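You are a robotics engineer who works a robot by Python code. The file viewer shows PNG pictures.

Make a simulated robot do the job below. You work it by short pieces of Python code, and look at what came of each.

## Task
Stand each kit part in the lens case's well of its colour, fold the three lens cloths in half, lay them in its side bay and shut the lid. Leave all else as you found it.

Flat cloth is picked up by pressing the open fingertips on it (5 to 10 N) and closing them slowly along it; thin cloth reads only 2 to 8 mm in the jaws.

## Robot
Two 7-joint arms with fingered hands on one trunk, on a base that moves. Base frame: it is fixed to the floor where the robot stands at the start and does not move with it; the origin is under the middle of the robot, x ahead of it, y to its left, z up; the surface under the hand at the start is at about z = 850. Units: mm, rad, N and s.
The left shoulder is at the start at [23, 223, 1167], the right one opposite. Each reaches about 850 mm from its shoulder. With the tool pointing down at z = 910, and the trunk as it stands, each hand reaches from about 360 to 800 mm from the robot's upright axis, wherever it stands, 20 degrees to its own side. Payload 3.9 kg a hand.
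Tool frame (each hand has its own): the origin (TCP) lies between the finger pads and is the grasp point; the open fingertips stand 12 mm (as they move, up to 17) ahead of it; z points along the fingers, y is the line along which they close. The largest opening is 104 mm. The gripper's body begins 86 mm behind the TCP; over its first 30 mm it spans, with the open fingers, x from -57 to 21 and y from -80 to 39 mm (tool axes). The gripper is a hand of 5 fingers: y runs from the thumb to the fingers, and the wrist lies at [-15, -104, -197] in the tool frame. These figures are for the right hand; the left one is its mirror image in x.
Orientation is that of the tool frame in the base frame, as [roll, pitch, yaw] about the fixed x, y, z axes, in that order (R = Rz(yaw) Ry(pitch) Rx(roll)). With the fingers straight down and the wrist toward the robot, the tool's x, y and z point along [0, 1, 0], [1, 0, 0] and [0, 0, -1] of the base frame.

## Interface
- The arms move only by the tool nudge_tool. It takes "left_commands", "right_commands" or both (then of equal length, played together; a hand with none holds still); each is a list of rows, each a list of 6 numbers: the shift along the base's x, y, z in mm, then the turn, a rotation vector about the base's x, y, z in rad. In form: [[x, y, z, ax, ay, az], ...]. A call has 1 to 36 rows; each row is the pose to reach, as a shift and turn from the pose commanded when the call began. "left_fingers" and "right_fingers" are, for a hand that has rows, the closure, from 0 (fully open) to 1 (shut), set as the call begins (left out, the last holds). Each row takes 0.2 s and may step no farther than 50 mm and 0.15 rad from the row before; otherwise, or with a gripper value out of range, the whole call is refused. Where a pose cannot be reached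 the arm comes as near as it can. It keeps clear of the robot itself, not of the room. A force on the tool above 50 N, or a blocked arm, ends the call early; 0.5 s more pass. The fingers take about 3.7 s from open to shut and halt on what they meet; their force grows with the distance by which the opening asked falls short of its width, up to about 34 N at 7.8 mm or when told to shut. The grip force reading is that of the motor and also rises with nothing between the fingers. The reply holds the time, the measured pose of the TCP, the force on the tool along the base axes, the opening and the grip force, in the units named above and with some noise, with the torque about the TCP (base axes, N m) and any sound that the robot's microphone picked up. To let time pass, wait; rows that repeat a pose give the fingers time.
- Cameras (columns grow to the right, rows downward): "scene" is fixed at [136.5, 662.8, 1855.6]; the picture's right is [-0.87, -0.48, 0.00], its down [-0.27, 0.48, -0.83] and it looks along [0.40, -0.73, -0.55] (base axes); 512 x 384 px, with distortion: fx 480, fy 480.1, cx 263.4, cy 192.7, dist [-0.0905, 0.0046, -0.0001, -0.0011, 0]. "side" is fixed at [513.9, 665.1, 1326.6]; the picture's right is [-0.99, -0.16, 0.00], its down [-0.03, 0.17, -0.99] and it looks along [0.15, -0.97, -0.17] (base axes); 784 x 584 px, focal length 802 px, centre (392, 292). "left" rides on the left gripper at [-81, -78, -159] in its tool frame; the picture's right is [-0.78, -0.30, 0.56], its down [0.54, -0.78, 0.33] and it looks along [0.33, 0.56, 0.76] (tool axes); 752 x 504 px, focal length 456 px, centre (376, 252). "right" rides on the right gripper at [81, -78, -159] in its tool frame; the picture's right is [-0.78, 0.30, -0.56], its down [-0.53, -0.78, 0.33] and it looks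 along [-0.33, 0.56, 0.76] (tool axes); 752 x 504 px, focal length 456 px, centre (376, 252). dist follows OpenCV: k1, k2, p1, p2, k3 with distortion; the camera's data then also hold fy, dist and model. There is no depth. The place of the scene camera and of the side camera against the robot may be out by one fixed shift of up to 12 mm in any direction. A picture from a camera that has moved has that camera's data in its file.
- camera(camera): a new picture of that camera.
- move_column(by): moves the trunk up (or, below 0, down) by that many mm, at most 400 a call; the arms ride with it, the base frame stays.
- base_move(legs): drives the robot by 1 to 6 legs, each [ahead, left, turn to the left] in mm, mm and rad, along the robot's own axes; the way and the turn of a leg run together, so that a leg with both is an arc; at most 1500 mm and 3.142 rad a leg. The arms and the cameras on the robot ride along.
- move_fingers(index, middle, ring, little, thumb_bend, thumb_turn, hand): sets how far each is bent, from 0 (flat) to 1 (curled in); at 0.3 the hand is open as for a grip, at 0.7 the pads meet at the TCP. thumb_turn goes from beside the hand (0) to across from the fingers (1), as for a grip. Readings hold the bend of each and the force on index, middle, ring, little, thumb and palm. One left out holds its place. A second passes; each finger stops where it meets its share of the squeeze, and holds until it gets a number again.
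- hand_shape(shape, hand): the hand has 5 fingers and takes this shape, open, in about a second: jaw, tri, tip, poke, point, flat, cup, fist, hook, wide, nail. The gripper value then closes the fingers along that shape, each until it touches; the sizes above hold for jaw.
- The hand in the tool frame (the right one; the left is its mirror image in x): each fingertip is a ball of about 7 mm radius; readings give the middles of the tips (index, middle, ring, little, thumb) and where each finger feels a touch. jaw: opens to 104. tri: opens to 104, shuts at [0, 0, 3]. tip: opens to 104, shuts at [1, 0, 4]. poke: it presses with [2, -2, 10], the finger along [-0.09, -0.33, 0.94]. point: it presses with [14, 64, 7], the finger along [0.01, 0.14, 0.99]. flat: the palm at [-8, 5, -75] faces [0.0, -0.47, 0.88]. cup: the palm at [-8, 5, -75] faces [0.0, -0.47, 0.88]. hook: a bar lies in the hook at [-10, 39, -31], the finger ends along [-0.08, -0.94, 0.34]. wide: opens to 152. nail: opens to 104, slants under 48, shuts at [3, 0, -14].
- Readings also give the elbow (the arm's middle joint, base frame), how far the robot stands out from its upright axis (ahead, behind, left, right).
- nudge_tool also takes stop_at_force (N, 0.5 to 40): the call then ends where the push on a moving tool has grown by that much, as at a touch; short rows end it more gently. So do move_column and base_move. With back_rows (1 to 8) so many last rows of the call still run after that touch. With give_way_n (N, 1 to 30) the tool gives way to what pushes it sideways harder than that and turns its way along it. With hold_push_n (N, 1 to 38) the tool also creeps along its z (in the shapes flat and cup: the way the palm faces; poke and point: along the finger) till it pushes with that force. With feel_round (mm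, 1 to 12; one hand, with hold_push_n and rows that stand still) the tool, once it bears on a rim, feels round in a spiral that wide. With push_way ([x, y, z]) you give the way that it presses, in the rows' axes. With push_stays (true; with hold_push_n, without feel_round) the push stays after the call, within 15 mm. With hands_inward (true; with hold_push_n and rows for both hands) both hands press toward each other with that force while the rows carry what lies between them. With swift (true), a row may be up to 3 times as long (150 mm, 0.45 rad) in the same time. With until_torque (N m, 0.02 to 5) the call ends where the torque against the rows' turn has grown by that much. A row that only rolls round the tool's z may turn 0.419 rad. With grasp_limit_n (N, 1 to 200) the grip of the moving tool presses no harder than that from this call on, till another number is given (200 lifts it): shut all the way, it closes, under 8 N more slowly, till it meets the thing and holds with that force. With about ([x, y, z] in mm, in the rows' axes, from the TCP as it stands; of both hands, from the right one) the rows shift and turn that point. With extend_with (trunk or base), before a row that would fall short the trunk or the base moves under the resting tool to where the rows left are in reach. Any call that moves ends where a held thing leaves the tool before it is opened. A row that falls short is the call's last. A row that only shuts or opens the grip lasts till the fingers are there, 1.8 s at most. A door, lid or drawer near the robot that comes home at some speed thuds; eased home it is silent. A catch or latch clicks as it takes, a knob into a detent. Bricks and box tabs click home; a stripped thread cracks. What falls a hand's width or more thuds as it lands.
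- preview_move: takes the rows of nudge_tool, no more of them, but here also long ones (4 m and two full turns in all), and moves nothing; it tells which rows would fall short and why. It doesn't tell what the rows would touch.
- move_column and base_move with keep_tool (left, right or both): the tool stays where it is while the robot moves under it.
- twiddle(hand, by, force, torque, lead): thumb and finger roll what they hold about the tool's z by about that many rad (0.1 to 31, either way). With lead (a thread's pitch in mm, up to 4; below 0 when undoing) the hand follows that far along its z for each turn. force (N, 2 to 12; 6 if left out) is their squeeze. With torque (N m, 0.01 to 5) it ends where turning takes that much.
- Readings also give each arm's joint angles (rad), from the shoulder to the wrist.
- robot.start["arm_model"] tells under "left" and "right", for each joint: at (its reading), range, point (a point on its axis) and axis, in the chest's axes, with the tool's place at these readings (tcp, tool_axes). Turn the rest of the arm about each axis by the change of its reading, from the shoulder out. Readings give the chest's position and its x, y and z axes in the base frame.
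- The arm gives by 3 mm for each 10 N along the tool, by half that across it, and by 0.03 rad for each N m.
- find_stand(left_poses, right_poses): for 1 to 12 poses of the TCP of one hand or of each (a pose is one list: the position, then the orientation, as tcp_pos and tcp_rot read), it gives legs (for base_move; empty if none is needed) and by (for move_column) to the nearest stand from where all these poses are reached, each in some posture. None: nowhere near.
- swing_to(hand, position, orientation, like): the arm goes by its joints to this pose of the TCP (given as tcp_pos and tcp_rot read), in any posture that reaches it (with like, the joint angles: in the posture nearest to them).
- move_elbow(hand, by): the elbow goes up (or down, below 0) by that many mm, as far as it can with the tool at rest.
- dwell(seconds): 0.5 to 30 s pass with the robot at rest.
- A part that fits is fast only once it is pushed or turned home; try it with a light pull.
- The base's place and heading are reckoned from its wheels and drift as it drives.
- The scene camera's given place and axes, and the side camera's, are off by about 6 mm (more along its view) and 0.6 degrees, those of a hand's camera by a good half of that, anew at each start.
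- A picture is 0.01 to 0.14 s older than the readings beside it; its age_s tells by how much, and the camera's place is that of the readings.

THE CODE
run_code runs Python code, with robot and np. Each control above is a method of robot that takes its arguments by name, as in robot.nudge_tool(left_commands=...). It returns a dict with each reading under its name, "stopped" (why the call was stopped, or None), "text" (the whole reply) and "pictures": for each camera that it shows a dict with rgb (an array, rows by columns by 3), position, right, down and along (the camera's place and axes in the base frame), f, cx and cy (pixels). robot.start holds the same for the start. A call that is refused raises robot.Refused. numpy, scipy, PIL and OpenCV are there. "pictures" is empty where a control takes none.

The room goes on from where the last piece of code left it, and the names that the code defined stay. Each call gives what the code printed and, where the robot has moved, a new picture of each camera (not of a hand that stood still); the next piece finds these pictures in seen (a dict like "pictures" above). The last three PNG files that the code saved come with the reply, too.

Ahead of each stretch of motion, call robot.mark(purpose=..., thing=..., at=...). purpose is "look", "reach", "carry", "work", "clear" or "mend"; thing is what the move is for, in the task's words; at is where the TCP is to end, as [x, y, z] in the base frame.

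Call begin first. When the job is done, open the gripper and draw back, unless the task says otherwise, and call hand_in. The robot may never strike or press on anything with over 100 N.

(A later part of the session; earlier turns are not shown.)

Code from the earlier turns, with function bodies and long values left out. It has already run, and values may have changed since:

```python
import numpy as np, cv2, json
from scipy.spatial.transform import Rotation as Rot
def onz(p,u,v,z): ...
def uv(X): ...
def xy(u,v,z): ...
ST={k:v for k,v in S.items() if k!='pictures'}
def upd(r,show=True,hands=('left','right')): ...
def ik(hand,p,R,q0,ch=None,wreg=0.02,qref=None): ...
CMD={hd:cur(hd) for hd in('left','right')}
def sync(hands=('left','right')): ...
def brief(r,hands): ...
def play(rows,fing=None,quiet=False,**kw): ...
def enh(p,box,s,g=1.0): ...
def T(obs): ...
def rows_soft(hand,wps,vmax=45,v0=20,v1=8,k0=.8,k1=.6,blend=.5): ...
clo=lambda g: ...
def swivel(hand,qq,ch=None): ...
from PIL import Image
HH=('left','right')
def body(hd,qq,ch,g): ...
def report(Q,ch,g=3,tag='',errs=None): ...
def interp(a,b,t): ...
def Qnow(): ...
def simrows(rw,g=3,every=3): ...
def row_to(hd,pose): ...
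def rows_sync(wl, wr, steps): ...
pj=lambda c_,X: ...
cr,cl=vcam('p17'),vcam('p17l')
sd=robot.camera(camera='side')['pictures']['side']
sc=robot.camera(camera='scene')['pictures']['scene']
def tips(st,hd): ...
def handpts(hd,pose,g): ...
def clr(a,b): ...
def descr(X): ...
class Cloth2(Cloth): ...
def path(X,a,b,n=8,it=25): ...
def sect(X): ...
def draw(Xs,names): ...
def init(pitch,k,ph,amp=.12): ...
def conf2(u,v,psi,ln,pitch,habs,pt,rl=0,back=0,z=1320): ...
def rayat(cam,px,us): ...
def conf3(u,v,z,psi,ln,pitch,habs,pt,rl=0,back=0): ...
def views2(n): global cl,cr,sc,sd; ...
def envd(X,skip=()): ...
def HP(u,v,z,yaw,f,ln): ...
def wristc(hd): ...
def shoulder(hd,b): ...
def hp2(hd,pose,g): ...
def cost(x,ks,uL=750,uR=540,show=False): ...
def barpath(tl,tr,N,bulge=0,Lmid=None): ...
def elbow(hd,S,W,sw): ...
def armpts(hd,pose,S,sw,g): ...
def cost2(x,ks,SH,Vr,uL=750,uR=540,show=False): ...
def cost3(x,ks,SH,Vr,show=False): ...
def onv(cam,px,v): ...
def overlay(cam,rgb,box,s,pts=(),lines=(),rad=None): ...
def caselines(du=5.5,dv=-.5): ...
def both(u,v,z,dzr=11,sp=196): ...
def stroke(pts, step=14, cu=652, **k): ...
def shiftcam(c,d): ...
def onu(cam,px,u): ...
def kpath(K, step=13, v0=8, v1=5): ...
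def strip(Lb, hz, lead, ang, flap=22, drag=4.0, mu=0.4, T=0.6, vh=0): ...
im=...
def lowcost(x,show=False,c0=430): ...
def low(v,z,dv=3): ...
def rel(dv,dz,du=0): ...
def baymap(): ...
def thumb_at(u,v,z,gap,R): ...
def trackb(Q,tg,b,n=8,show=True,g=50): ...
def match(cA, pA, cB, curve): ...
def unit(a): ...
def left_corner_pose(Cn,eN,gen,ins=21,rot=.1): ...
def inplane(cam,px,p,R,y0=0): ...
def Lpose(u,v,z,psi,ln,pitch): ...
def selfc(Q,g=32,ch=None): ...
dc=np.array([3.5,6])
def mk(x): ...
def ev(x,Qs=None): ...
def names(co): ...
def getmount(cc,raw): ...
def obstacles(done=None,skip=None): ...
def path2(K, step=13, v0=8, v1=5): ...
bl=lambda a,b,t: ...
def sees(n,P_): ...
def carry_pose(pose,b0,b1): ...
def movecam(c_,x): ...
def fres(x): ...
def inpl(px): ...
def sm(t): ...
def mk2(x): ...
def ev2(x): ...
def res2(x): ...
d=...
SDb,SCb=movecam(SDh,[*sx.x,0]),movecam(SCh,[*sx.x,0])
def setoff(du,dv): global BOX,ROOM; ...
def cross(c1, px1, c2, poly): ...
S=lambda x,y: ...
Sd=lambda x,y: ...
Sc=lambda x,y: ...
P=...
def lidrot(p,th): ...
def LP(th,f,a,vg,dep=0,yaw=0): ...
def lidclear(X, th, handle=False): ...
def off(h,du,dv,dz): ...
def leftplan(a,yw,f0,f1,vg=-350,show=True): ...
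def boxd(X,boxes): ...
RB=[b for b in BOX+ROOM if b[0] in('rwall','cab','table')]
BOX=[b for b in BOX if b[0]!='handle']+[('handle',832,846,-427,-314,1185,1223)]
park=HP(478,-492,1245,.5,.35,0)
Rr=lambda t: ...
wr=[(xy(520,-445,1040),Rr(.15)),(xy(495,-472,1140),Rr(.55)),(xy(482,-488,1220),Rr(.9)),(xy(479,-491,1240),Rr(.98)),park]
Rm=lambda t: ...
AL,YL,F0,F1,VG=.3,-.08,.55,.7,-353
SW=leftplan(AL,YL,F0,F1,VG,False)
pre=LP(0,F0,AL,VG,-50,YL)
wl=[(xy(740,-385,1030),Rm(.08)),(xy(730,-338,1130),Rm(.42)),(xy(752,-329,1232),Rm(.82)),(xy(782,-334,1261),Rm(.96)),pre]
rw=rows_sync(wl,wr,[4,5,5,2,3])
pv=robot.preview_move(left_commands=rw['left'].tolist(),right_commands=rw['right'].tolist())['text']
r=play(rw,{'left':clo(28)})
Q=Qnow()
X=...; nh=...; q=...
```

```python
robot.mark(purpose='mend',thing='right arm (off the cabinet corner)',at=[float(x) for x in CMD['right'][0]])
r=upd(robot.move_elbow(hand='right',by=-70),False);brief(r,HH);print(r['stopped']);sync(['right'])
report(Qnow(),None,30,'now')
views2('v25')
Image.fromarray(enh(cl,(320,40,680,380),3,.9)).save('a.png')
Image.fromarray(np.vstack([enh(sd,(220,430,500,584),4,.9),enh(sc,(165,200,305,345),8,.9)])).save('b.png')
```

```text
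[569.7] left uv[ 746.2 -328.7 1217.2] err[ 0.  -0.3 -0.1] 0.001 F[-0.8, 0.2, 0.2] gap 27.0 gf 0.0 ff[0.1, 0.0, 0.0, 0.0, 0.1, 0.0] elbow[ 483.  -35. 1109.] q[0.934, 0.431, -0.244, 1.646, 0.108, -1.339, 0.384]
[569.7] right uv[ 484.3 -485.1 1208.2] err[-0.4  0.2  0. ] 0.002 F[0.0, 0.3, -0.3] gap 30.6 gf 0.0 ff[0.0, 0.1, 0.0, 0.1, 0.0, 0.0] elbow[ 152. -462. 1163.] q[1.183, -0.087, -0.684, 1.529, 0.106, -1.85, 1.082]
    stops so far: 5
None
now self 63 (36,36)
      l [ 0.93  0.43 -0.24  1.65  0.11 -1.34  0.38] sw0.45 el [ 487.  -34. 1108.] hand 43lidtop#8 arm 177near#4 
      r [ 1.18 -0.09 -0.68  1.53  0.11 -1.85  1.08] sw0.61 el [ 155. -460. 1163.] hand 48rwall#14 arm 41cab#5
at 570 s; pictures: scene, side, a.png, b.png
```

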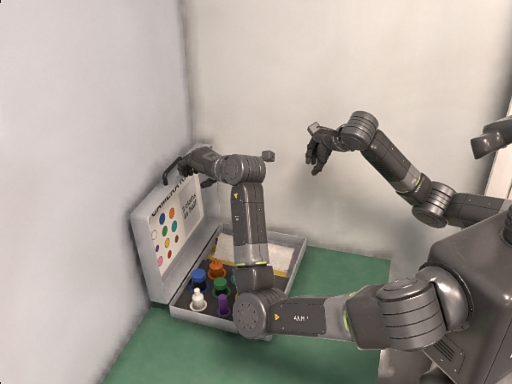

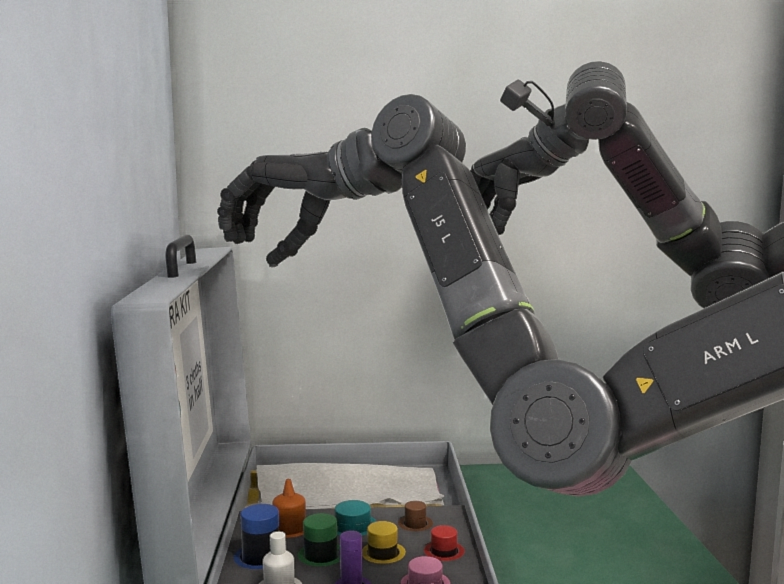

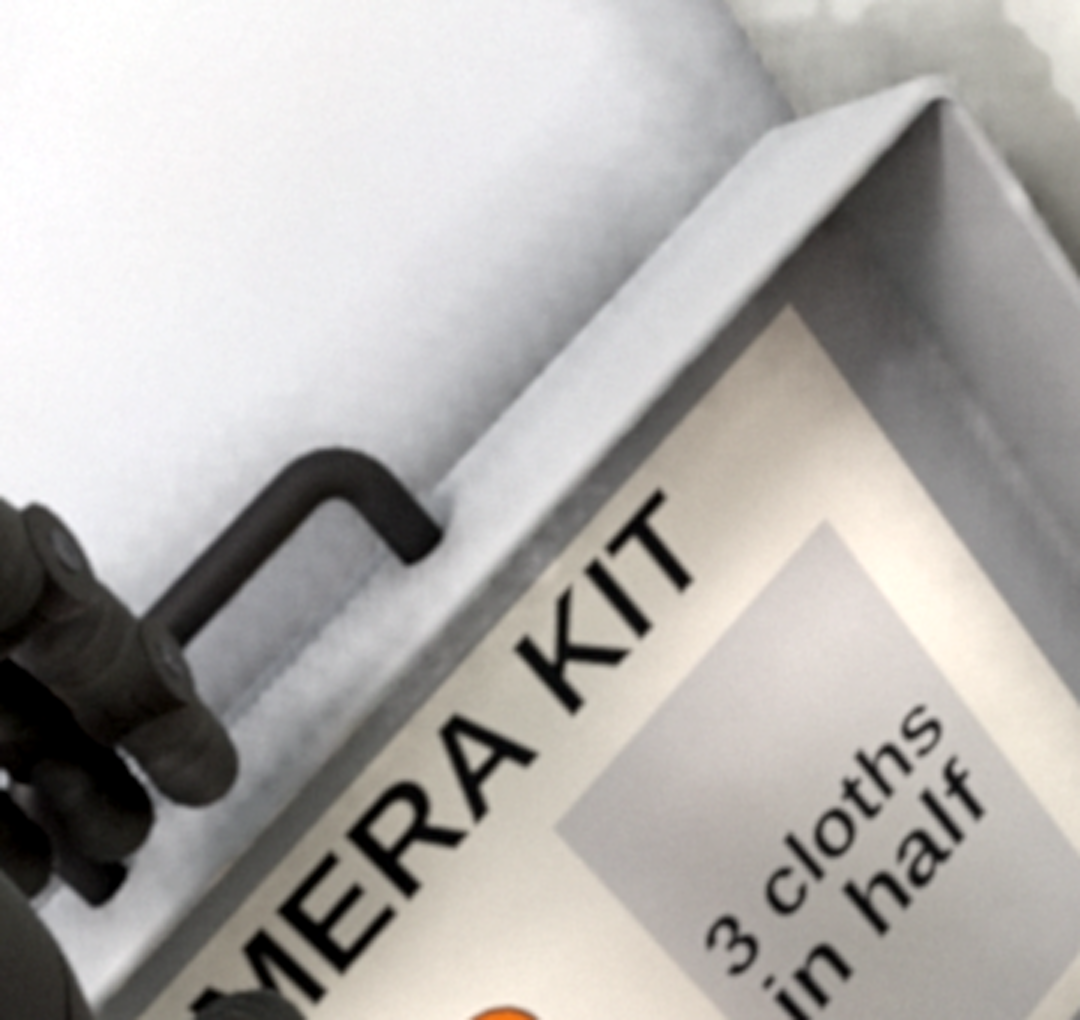

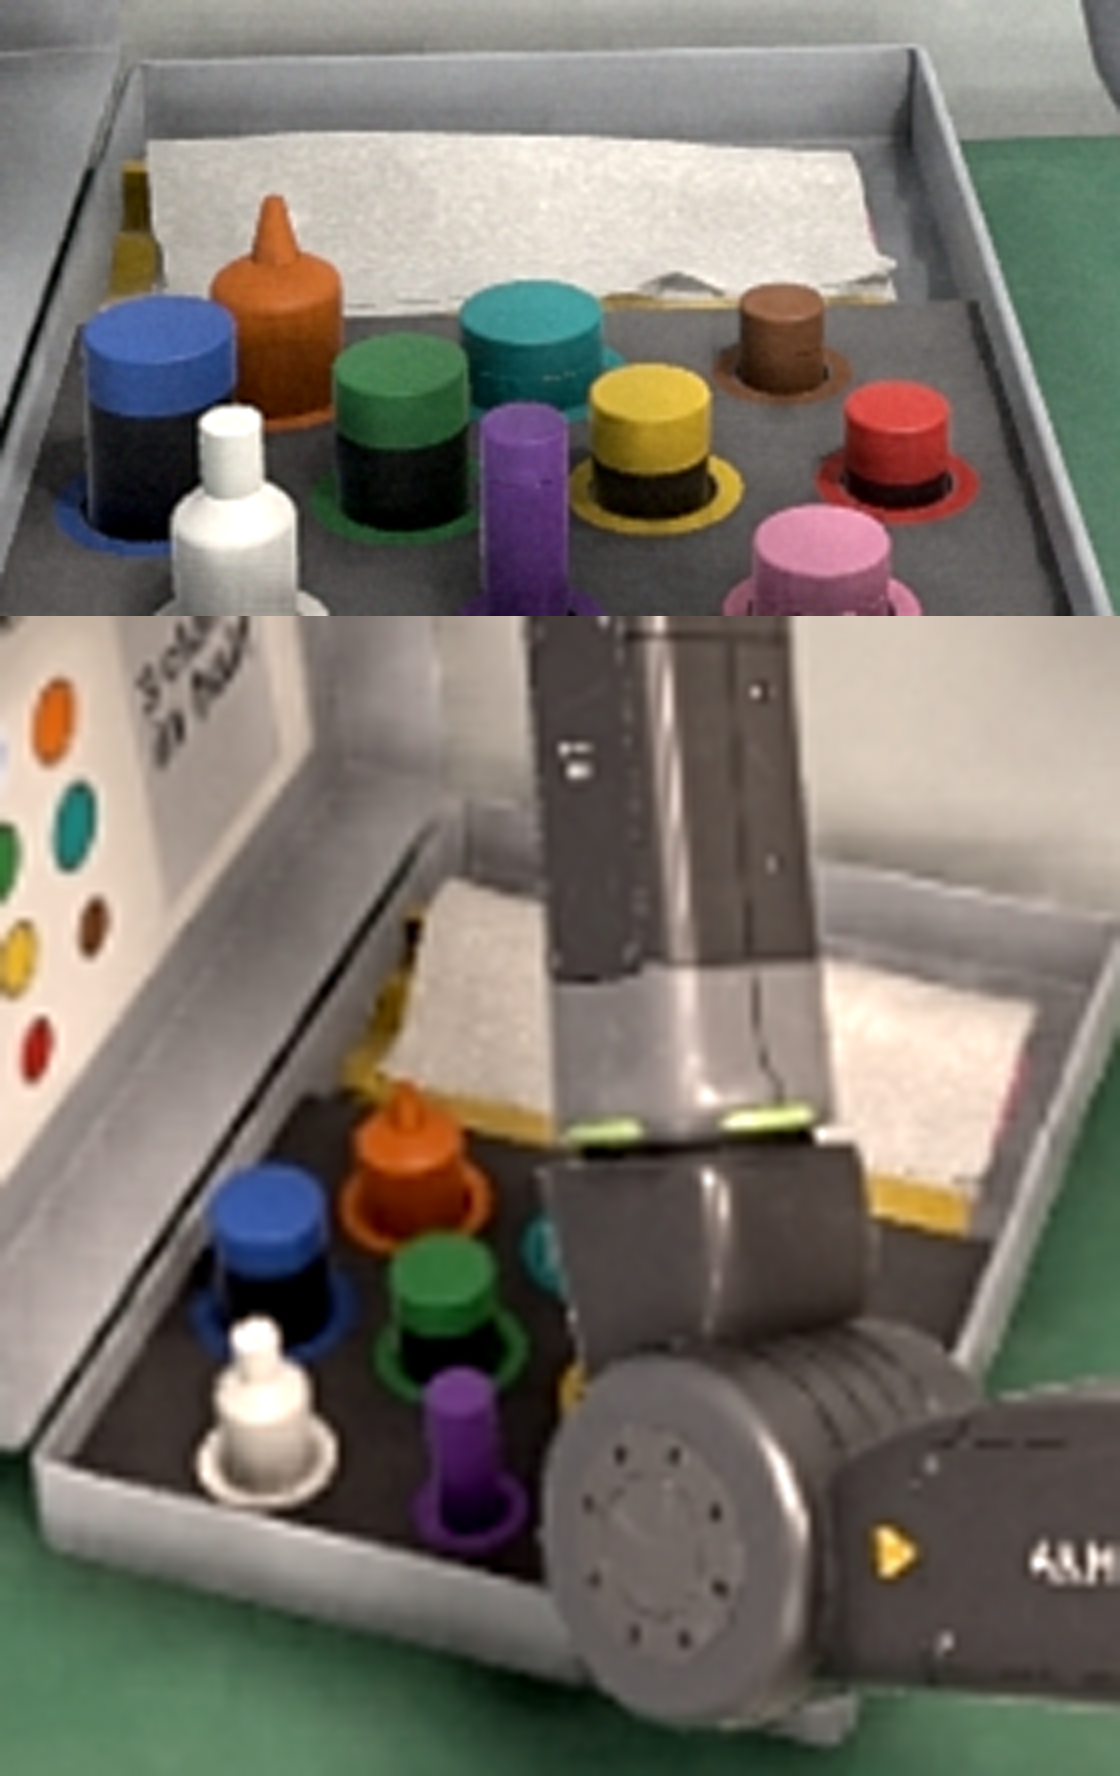

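```python
Sl=lambda x,y:(320+(x+.5)/3-.5,40+(y+.5)/3-.5)
for k,a in {'postR foot':(427,548),'postL foot':(108,890),'barR':(335,472),'rimR':(940,85)}.items():
    print(k,T([(cl,*Sl(*a)),(SDb,*Sd(*P[k][0]))]),T([(cl,*Sl(*a)),(SCb,*Sc(*P[k][1]))]))
tp=np.array(tips(ST,'left'));print(uv(tp).round());print(pj(SDb,tp).round(1));print(pj(cl,tp).round(1))
im=Image.fromarray(enh(sd,(150,170,310,290),6,.8));d=ImageDraw.Draw(im)
for x,y in pj(SDb,tp): x=(x+.5-150)*6;y=(y+.5-170)*6;d.ellipse([x-34,y-34,x+34,y+34],outline=(255,0,0))
for x,y in pj(SDb,np.array([xy(876,-595,z) for z in range(1150,1300,10)])): x=(x+.5-150)*6;y=(y+.5-170)*6;d.ellipse([x-3,y-3,x+3,y+3],outline=(0,255,0))
im.save('a.png')
im=Image.fromarray(enh(cl,(500,0,680,120),6,.9));d=ImageDraw.Draw(im)
for x,y in pj(cl,np.array([xy(876,-595,z) for z in range(1100,1300,10)])): x=(x+.5-500)*6;y=(y+.5)*6;d.ellipse([x-3,y-3,x+3,y+3],outline=(0,255,0))
im.save('b.png')
```

```text
postR foot (array([ 836.3, -418.1, 1184.7]), [1.1, 1.1]) (array([ 840.6, -420.7, 1184.3]), [2.8, 2.8])
postL foot (array([ 837.2, -318.2, 1184.5]), [0.8, 0.8]) (array([ 840. , -319.1, 1185.3]), [2.9, 2.9])
barR (array([ 836.9, -413.6, 1212.6]), [1.8, 1.8]) (array([ 840.5, -415.9, 1211.7]), [2.5, 2.5])
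rimR (array([ 808.7, -561.2, 1183.2]), [1.3, 1.3]) (array([ 814.4, -569.1, 1181.1]), [2.9, 2.9])
[[ 760. -344. 1225.]
 [ 769. -329. 1226.]
 [ 775. -314. 1229.]
 [ 779. -300. 1242.]
 [ 731. -320. 1203.]]
[[247.4 235.8]
 [237.3 236.4]
 [229.9 235.3]
 [223.4 224.2]
 [272.3 258.7]]
[[383.9 288.9]
 [353.5 306.9]
 [323.6 323.4]
 [279.1 326.2]
 [405.2 385.5]]
Traceback (most recent call last):
  File "code340", line 5, in <module>
    im=Image.fromarray(enh(sd,(150,170,310,290),6,.8));d=ImageDraw.Draw(im)
                                                         ^^^^^^^^^
NameError: name 'ImageDraw' is not defined
at 570 s; pictures: none, as the robot has not moved
```

```python
from PIL import ImageDraw
im=Image.fromarray(enh(sd,(150,170,310,290),6,.8));d=ImageDraw.Draw(im)
for x,y in pj(SDb,tp): x=(x+.5-150)*6;y=(y+.5-170)*6;d.ellipse([x-38,y-38,x+38,y+38],outline=(255,0,0))
for x,y in pj(SDb,np.array([xy(876,-595,z) for z in range(1150,1300,10)])): x=(x+.5-150)*6;y=(y+.5-170)*6;d.ellipse([x-3,y-3,x+3,y+3],outline=(0,255,0))
im.save('a.png')
im=Image.fromarray(enh(cl,(500,0,680,120),6,.9));d=ImageDraw.Draw(im)
for x,y in pj(cl,np.array([xy(876,-595,z) for z in range(1100,1300,10)])): x=(x+.5-500)*6;y=(y+.5)*6;d.ellipse([x-3,y-3,x+3,y+3],outline=(0,255,0))
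im.save('b.png')
im=Image.fromarray(enh(cl,(260,160,500,440),4,.6));d=ImageDraw.Draw(im)
for (x,y),t_ in zip(pj(cl,tp),tp):
    rr=7*456/np.linalg.norm(t_-np.array(cl['position']))*4;x=(x+.5-260)*4;y=(y+.5-160)*4;d.ellipse([x-rr,y-rr,x+rr,y+rr],outline=(255,0,0))
im.save('c.png')
```

```text
at 570 s; pictures: a.png, b.png, c.png
```

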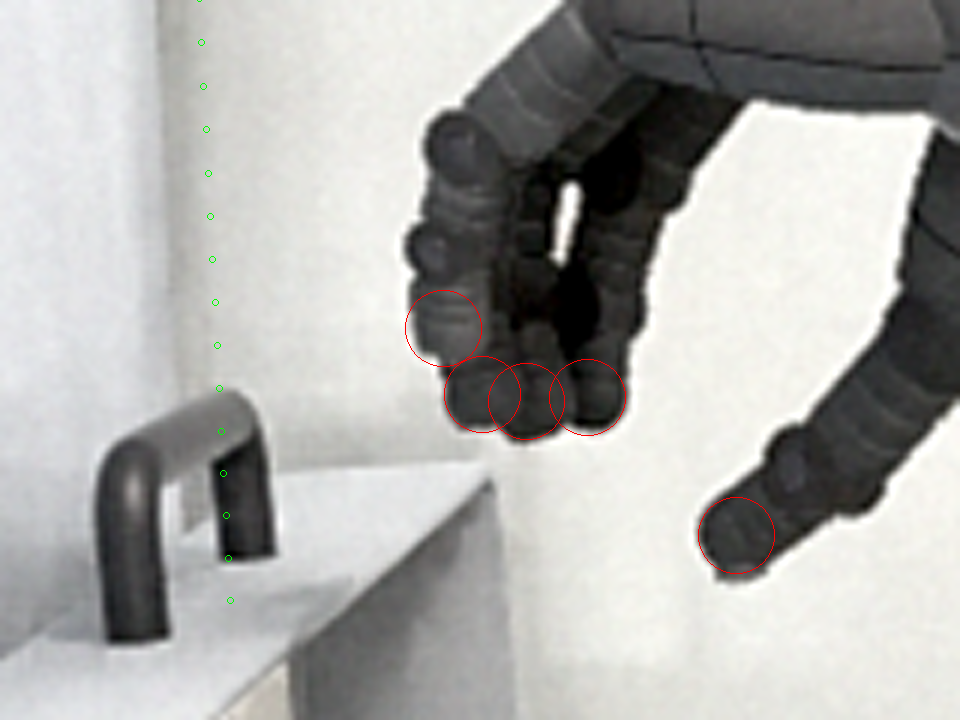

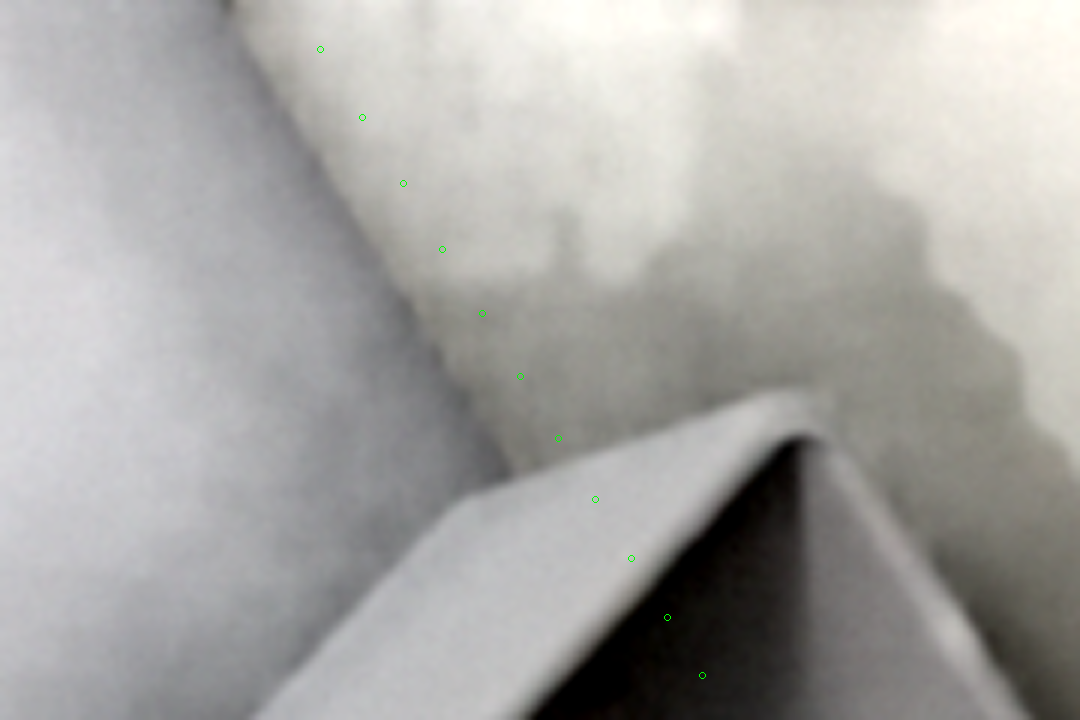

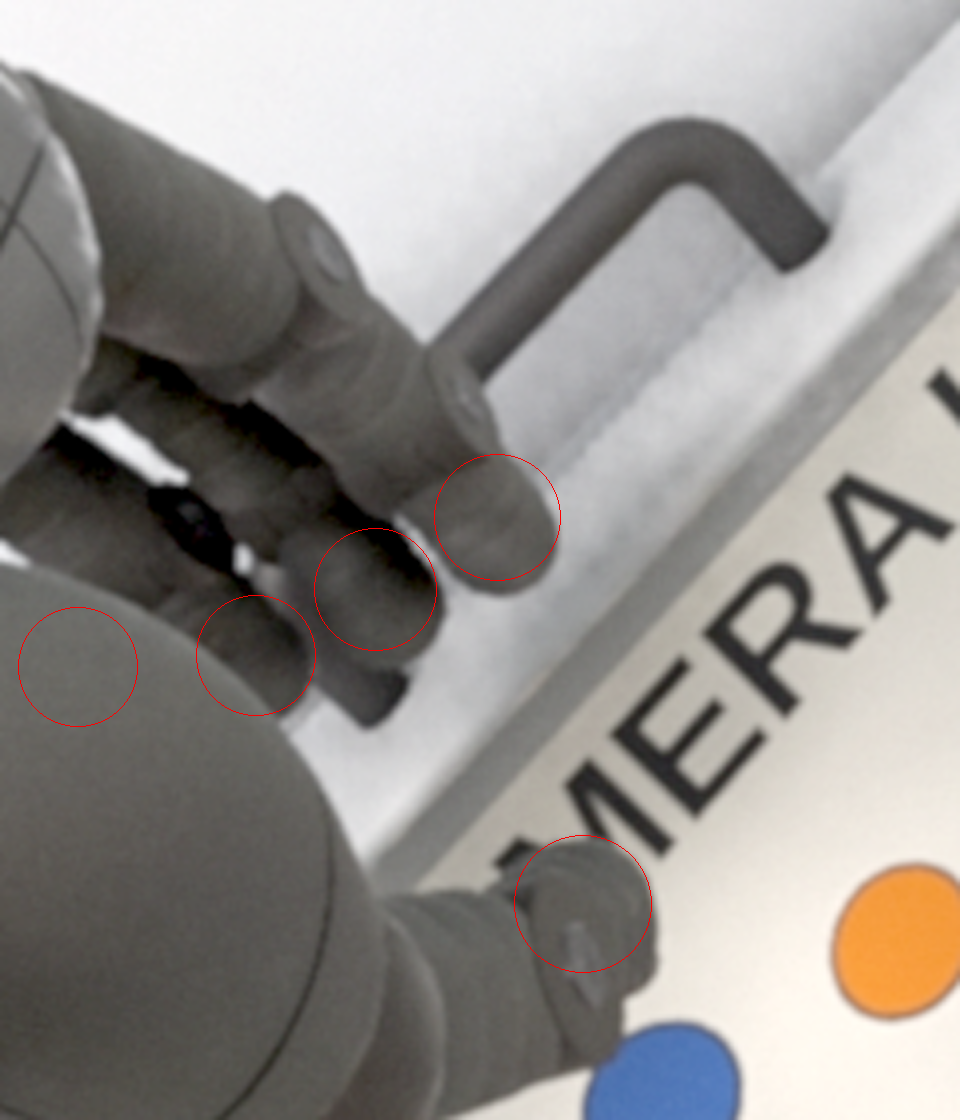

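```python
print('bar',uv(onv(SDb,Sd(502,190),-323)).round(1),uv(onv(SDb,Sd(622,133),-415)).round(1))
print('lid rim top corners',uv(onv(SDb,Sd(482,592),-174)).round(1),uv(onv(SDb,Sd(922,196),-566)).round(1),'back',uv(onv(SDb,Sd(83,604),-174)).round(1))
im=Image.fromarray(enh(sd,(180,420,280,584),7,.8));im.save('a.png')
im=Image.fromarray(enh(sd,(430,420,530,584),7,.8));im.save('b.png')
Image.fromarray(enh(cr,(0,190,320,470),4,.7)).save('c.png')
```

```text
bar [ 838.2 -323.  1216.6] [ 837.8 -415.  1214.5]
lid rim top corners [ 811.1 -174.  1183.5] [ 809.9 -566.  1184.1] back [ 861.2 -174.  1182.8]
at 570 s; pictures: a.png, b.png, c.png
```

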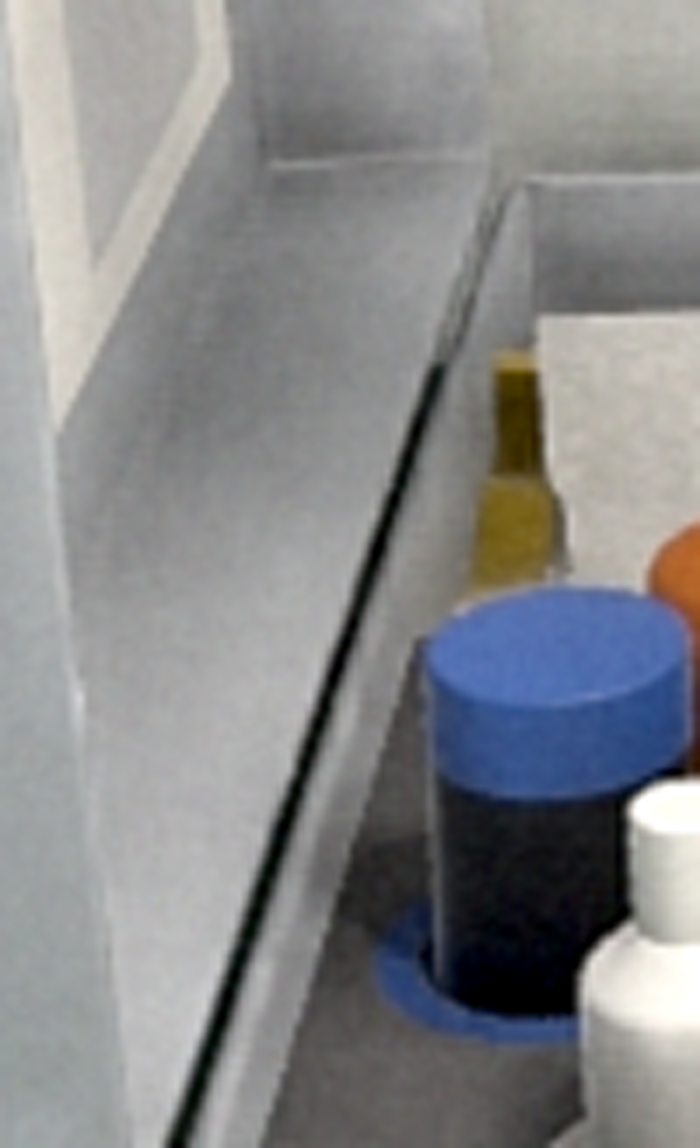

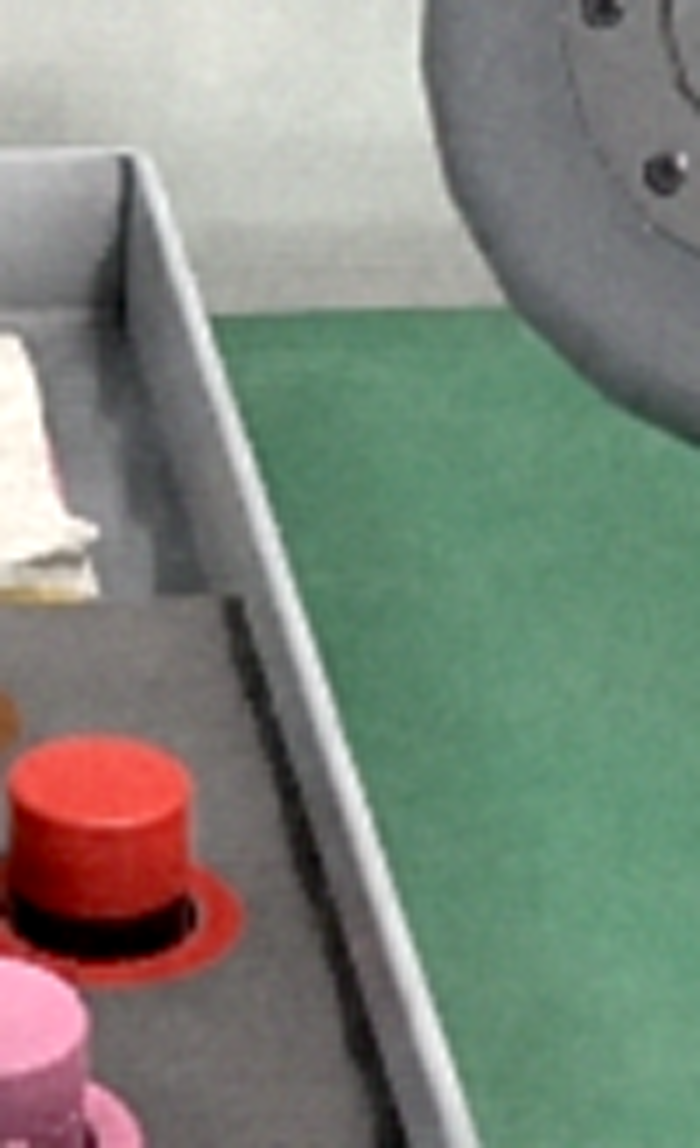

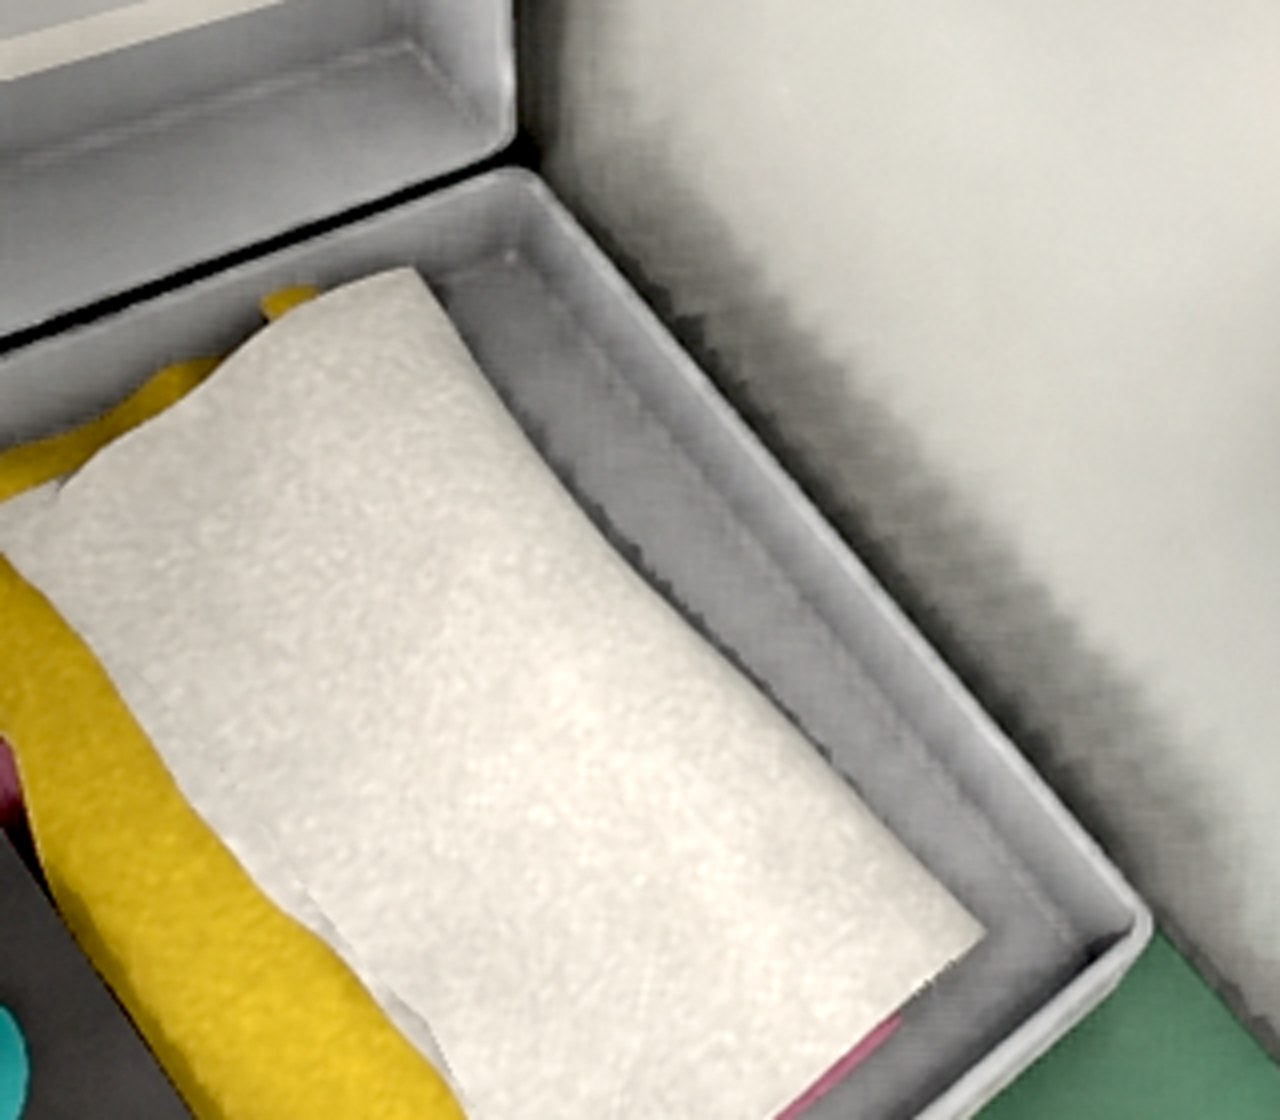

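```python
A_=lambda x,y:(180+(x+.5)/7-.5,420+(y+.5)/7-.5);B_=lambda x,y:(430+(x+.5)/7-.5,420+(y+.5)/7-.5);C_=lambda x,y:((x+.5)/4-.5+dc[0]*.7,190+(y+.5)/4-.5+dc[1]*.7)
print('near outer corner',T([(SDb,*B_(143,148)),(cr,*C_(1158,925))]),'far outer corner',T([(SDb,*A_(505,178)),(cr,*C_(525,160))]))
for z in(896,899,902):
    print(z,'gap',[uv(onz(SDb,*A_(*p),z)).round(1).tolist() for p in[(440,365),(300,780),(176,1140)]],'near',[uv(onz(SDb,*B_(*p),z)).round(1).tolist() for p in[(146,152),(305,600),(478,1140)]])
print('lid rim edge low',uv(onv(SDb,A_(487,150),-566)).round(1),uv(onv(SDb,A_(480,20),-566)).round(1))
```

```text
near outer corner (array([ 503.3, -565.9,  896.4]), [2.3, 2.3]) far outer corner (array([ 790.6, -570. ,  894.4]), [3.1, 3.1])
896 gap [[794.4, -474.9, 896.0], [795.8, -309.0, 896.0], [797.1, -201.3, 896.0]] near [[505.0, -565.8, 896.0], [504.6, -354.9, 896.0], [507.0, -182.6, 896.0]]
899 gap [[793.4, -467.8, 899.0], [794.8, -303.0, 899.0], [796.1, -196.2, 899.0]] near [[506.0, -558.1, 899.0], [505.7, -348.7, 899.0], [508.0, -177.6, 899.0]]
902 gap [[792.4, -460.7, 902.0], [793.8, -297.1, 902.0], [795.1, -191.0, 902.0]] near [[507.0, -550.4, 902.0], [506.7, -342.4, 902.0], [509.0, -172.5, 902.0]]
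lid rim edge low [ 795.9 -566.   904.1] [ 796.3 -566.   932.1]
at 570 s; pictures: none, as the robot has not moved
```

```python
HG=np.array([794.,897.5]);BAR=np.array([838.,1216.]);THC=np.radians(93.2);print(lidrot(BAR,THC))
BOX=[b if b[0]!='wall' else ('wall',883,*b[2:]) for b in BOX]
AL,YL,F0,F1,VG,DEP=.37,-.08,.52,.75,-354,2
G=lambda t,d=DEP:LP(t*THC,F0+(F1-F0)*t,AL,VG,d,YL)
Rm=lambda t:interp(CMD['left'],G(0),t)[1]
wps=[(xy(775,-332,1246),Rm(.5)),(xy(808,-337,1258),Rm(.95)),G(0,-30),G(0)]
rwl=rows_soft('left',wps,vmax=22,v0=12,v1=4,k1=.35);print(len(rwl))
p0,Rc=CMD['left'];q=Qnow()['left'];XR=body('right',Qnow()['right'],None,30)[0]
for row in rwl:
    ps=(p0+row[:3],Rot.from_rotvec(row[3:]).as_matrix()@Rc);q,e1,e2=ik('left',*ps,q);X,nh=body('left',q,None,27)
    print(uv(ps[0]).round(),'lid+handle %.0f#%d'%lidclear(X,0,True),'umax %.0f'%(uv(X[:,:3])[:,0]+X[:,3]).max(),round(e1+100*e2))
for t in np.linspace(0,1,13):
    q,e1,e2=ik('left',*G(t),q);X,nh=body('left',q,None,12)
    print(round(t,2),q.round(2),uv(X[nh+4,:3]).round(),'lid %.0f#%d'%lidclear(X,t*THC),'right %.0f'%clr(X,XR)[0],'zmin %.0f'%(X[:,2]-X[:,3]).min(),round(e1+100*e2))
print(robot.preview_move(left_commands=rwl.tolist()+[row_to('left',G(t)).tolist() for t in np.linspace(0,1,13)[1:]])['text'])
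```

```text
[473.54  923.652]
11
[ 754. -329. 1225.] lid+handle 41#8 umax 790 0
[ 763. -331. 1234.] lid+handle 35#8 umax 799 0
[ 773. -332. 1242.] lid+handle 31#8 umax 809 0
[ 784. -333. 1249.] lid+handle 29#8 umax 820 0
[ 796. -335. 1253.] lid+handle 27#8 umax 831 0
[ 811. -338. 1253.] lid+handle 25#8 umax 846 0
[ 823. -343. 1241.] lid+handle 14#8 umax 858 0
[ 830. -347. 1231.] lid+handle 7#4 umax 865 0
[ 834. -351. 1223.] lid+handle 4#16 umax 869 0
[ 837. -353. 1218.] lid+handle 1#16 umax 872 0
[ 839. -355. 1214.] lid+handle -2#16 umax 874 0
0.0 [ 1.11  0.31 -0.18  1.16 -0.08 -1.11  0.68] [ 488.  -86. 1149.] lid 14#16 right 146 zmin 1074 0
0.08 [ 1.02  0.29 -0.19  1.38 -0.12 -1.24  0.71] [ 477.  -82. 1123.] lid 15#16 right 105 zmin 1048 0
0.17 [ 0.94  0.27 -0.21  1.56 -0.17 -1.34  0.74] [ 464.  -79. 1099.] lid 16#16 right 64 zmin 1024 0
0.25 [ 0.86  0.25 -0.25  1.72 -0.23 -1.42  0.77] [ 449.  -76. 1077.] lid 18#8 right 30 zmin 1002 0
0.33 [ 0.78  0.22 -0.3   1.85 -0.31 -1.48  0.81] [ 431.  -72. 1055.] lid 16#8 right 19 zmin 980 0
0.42 [ 0.69  0.2  -0.36  1.96 -0.4  -1.51  0.85] [ 411.  -65. 1033.] lid 14#8 right 32 zmin 958 0
0.5 [ 0.59  0.18 -0.43  2.04 -0.5  -1.53  0.9 ] [ 390.  -54. 1012.] lid 12#8 right 40 zmin 937 0
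0.58 [ 0.5   0.17 -0.51  2.08 -0.61 -1.51  0.96] [367. -40. 994.] lid 11#8 right 52 zmin 919 0
0.67 [ 0.4   0.17 -0.59  2.09 -0.72 -1.48  1.05] [345. -21. 978.] lid 9#8 right 59 zmin 903 0
0.75 [ 0.31  0.18 -0.67  2.07 -0.83 -1.44  1.15] [326.  -2. 966.] lid 8#8 right 69 zmin 891 0
0.83 [ 0.23  0.19 -0.73  2.01 -0.94 -1.39  1.28] [310.  17. 959.] lid 7#8 right 87 zmin 884 0
0.92 [ 0.18  0.2  -0.78  1.92 -1.03 -1.35  1.41] [299.  31. 955.] lid 7#8 right 98 zmin 880 0
1.0 [ 0.15  0.2  -0.82  1.8  -1.12 -1.31  1.56] [292.  40. 953.] lid 7#8 right 122 zmin 878 0
every row is in reach
left fingertips at the last pose, as now bent (base frame): [[552.0, -260.0, 935.0], [554.0, -244.0, 931.0], [553.0, -227.0, 931.0], [548.0, -210.0, 939.0], [521.0, -257.0, 905.0]]
at 570 s; pictures: scene, side
```

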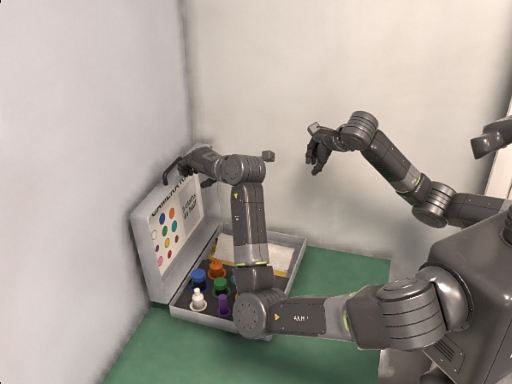

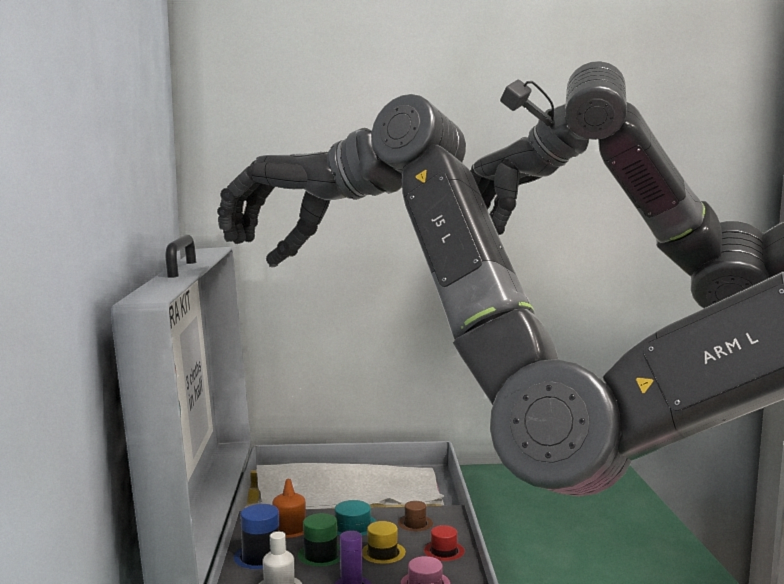

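```python
fsch=lambda t:float(np.interp(t,[0,.3,.6,1],[.52,.82,.82,.75]))
G=lambda t,d=DEP:LP(t*THC,fsch(t),AL,VG,d,YL)
q=Qnow()['left'];o=[]
for t in np.linspace(0,1,21):
    q,e1,e2=ik('left',*G(t),q);X,nh=body('left',q,None,12);o.append((clr(X,XR)[0],lidclear(X,t*THC)[0],(X[:,2]-X[:,3]).min()))
print(np.round(o).T)
robot.mark(purpose='reach',thing='lid of the lens case (handle)',at=[float(x) for x in G(0)[0]])
r=play({'left':rwl})
views2('v26');print(uv(np.array(tips(ST,'left'))).round(1),ST['right_elbow'],ST['chest position'])
Image.fromarray(enh(sd,(120,180,260,300),7,.7)).save('a.png')
```

```text
[[ 146.  120.   93.   69.   52.   46.   51.   42.   41.   48.   61.   63.   64.   67.   71.   79.   86.   89.   96.  108.  122.]
 [  14.   14.   14.   15.   15.   15.   16.   17.   17.   16.   15.   14.   12.   11.   10.    9.    8.    8.    7.    7.    7.]
 [1074. 1053. 1033. 1015.  998.  982.  966.  955.  944.  933.  922.  912.  904.  896.  890.  885.  881.  878.  876.  875.  874.]]
[572.3] left uv[ 838.9 -354.9 1214. ] err[ 0.  -0.2 -0.4] 0.006 F[-1.0, 0.3, 0.1] gap 27.0 gf 0.1 ff[0.0, 0.0, 0.1, 0.0, 0.0, 0.0] elbow[ 484.  -88. 1149.] q[1.107, 0.302, -0.169, 1.169, -0.091, -1.119, 0.679]
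    left joints allow a turn about the tool's z of: [1.571, -1.047] | stops so far: 5
[[ 856.9 -363.4 1222.7]
 [ 861.6 -347.3 1218.5]
 [ 863.2 -331.4 1216.6]
 [ 864.5 -313.2 1225. ]
 [ 820.8 -354.7 1200.7]] [239.0, -423.0, 1164.0] [47.5, -83.0, 1271.2]
at 572 s; pictures: scene, left, side, a.png
```

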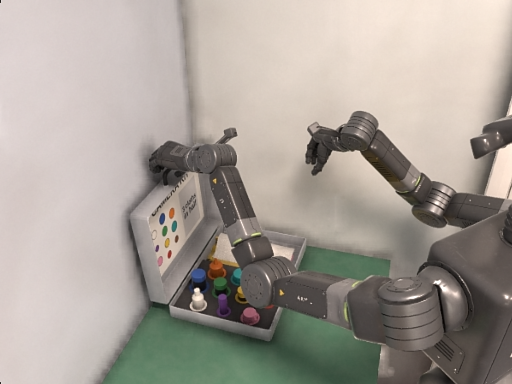

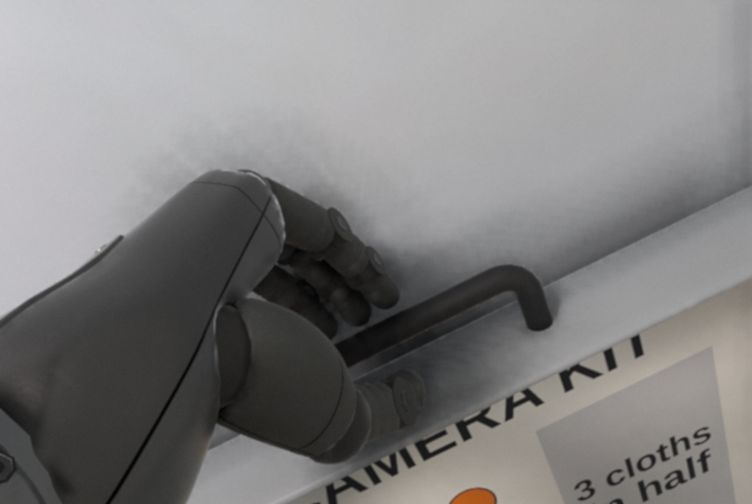

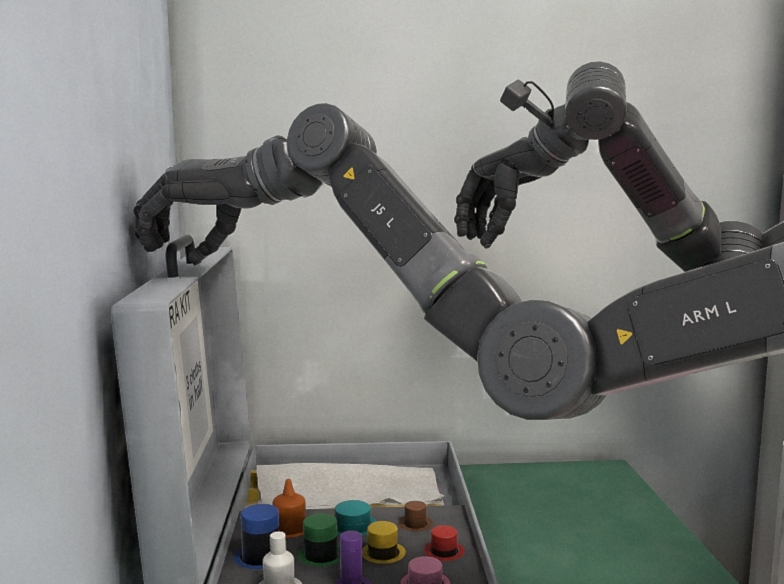

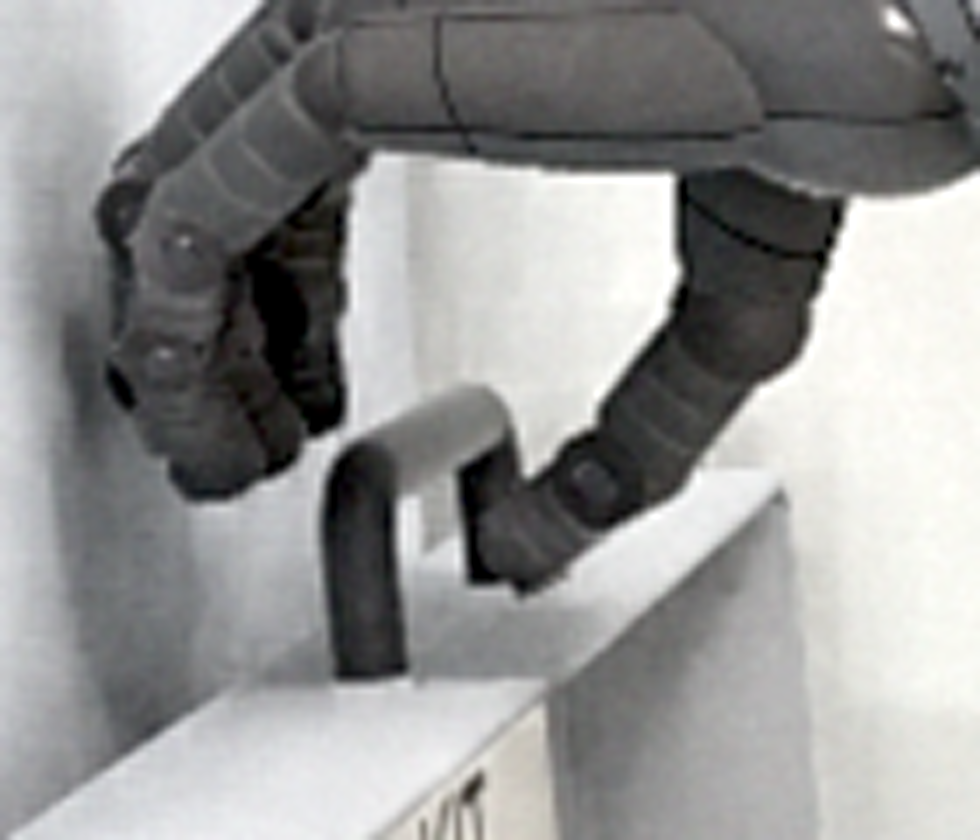

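```python
robot.mark(purpose='reach',thing='lid of the lens case (handle)',at=[float(x) for x in G(0)[0]])
r=play({'left':np.zeros((1,6))},{'left':1.0},grasp_limit_n=10)
views2('v27');print(uv(np.array(tips(ST,'left'))).round(1),ST['left_fingertips'],uv(np.array(ST['left_contact_force'])))
Image.fromarray(enh(sd,(120,180,260,300),7,.7)).save('a.png')
```

```text
[574.0] left uv[ 839.2 -355.  1214.2] err[ 0.3 -0.2 -0.2] 0.005 F[0.8, -0.5, 0.5] gap 5.1 gf 9.8 ff[5.8, 2.7, 1.3, 0.1, 8.3, 0.0] elbow[ 484.  -87. 1149.] q[1.107, 0.304, -0.168, 1.171, -0.089, -1.117, 0.677]
    left_mean force: [-0.02, 0.13, 0.56] | left_touch: [[-5.8, 7.0, 3.8], [9.7, 4.3, 0.2], [28.6, 1.9, -3.8], -, [0.3, -5.1, 2.4]] | right_mean force: [0.0, 0.31, -0.02] | left joints allow a turn about the tool's z of: [1.571, -1.047] | stops so far: 5
[[ 849.9 -362.4 1218.3]
 [ 850.5 -346.2 1212.1]
 [ 850.5 -329.7 1208.1]
 [ 848.4 -311.5 1216.8]
 [ 831.  -355.4 1206.1]] [[-5.4, 11.9, 4.0], [11.5, 8.1, 3.6], [28.0, 4.8, 1.0], [42.0, 5.9, -13.6], [-0.1, -11.0, 3.2]] [ 0.687 -0.647  0.5  ]
at 574 s; pictures: scene, left, side, a.png
```

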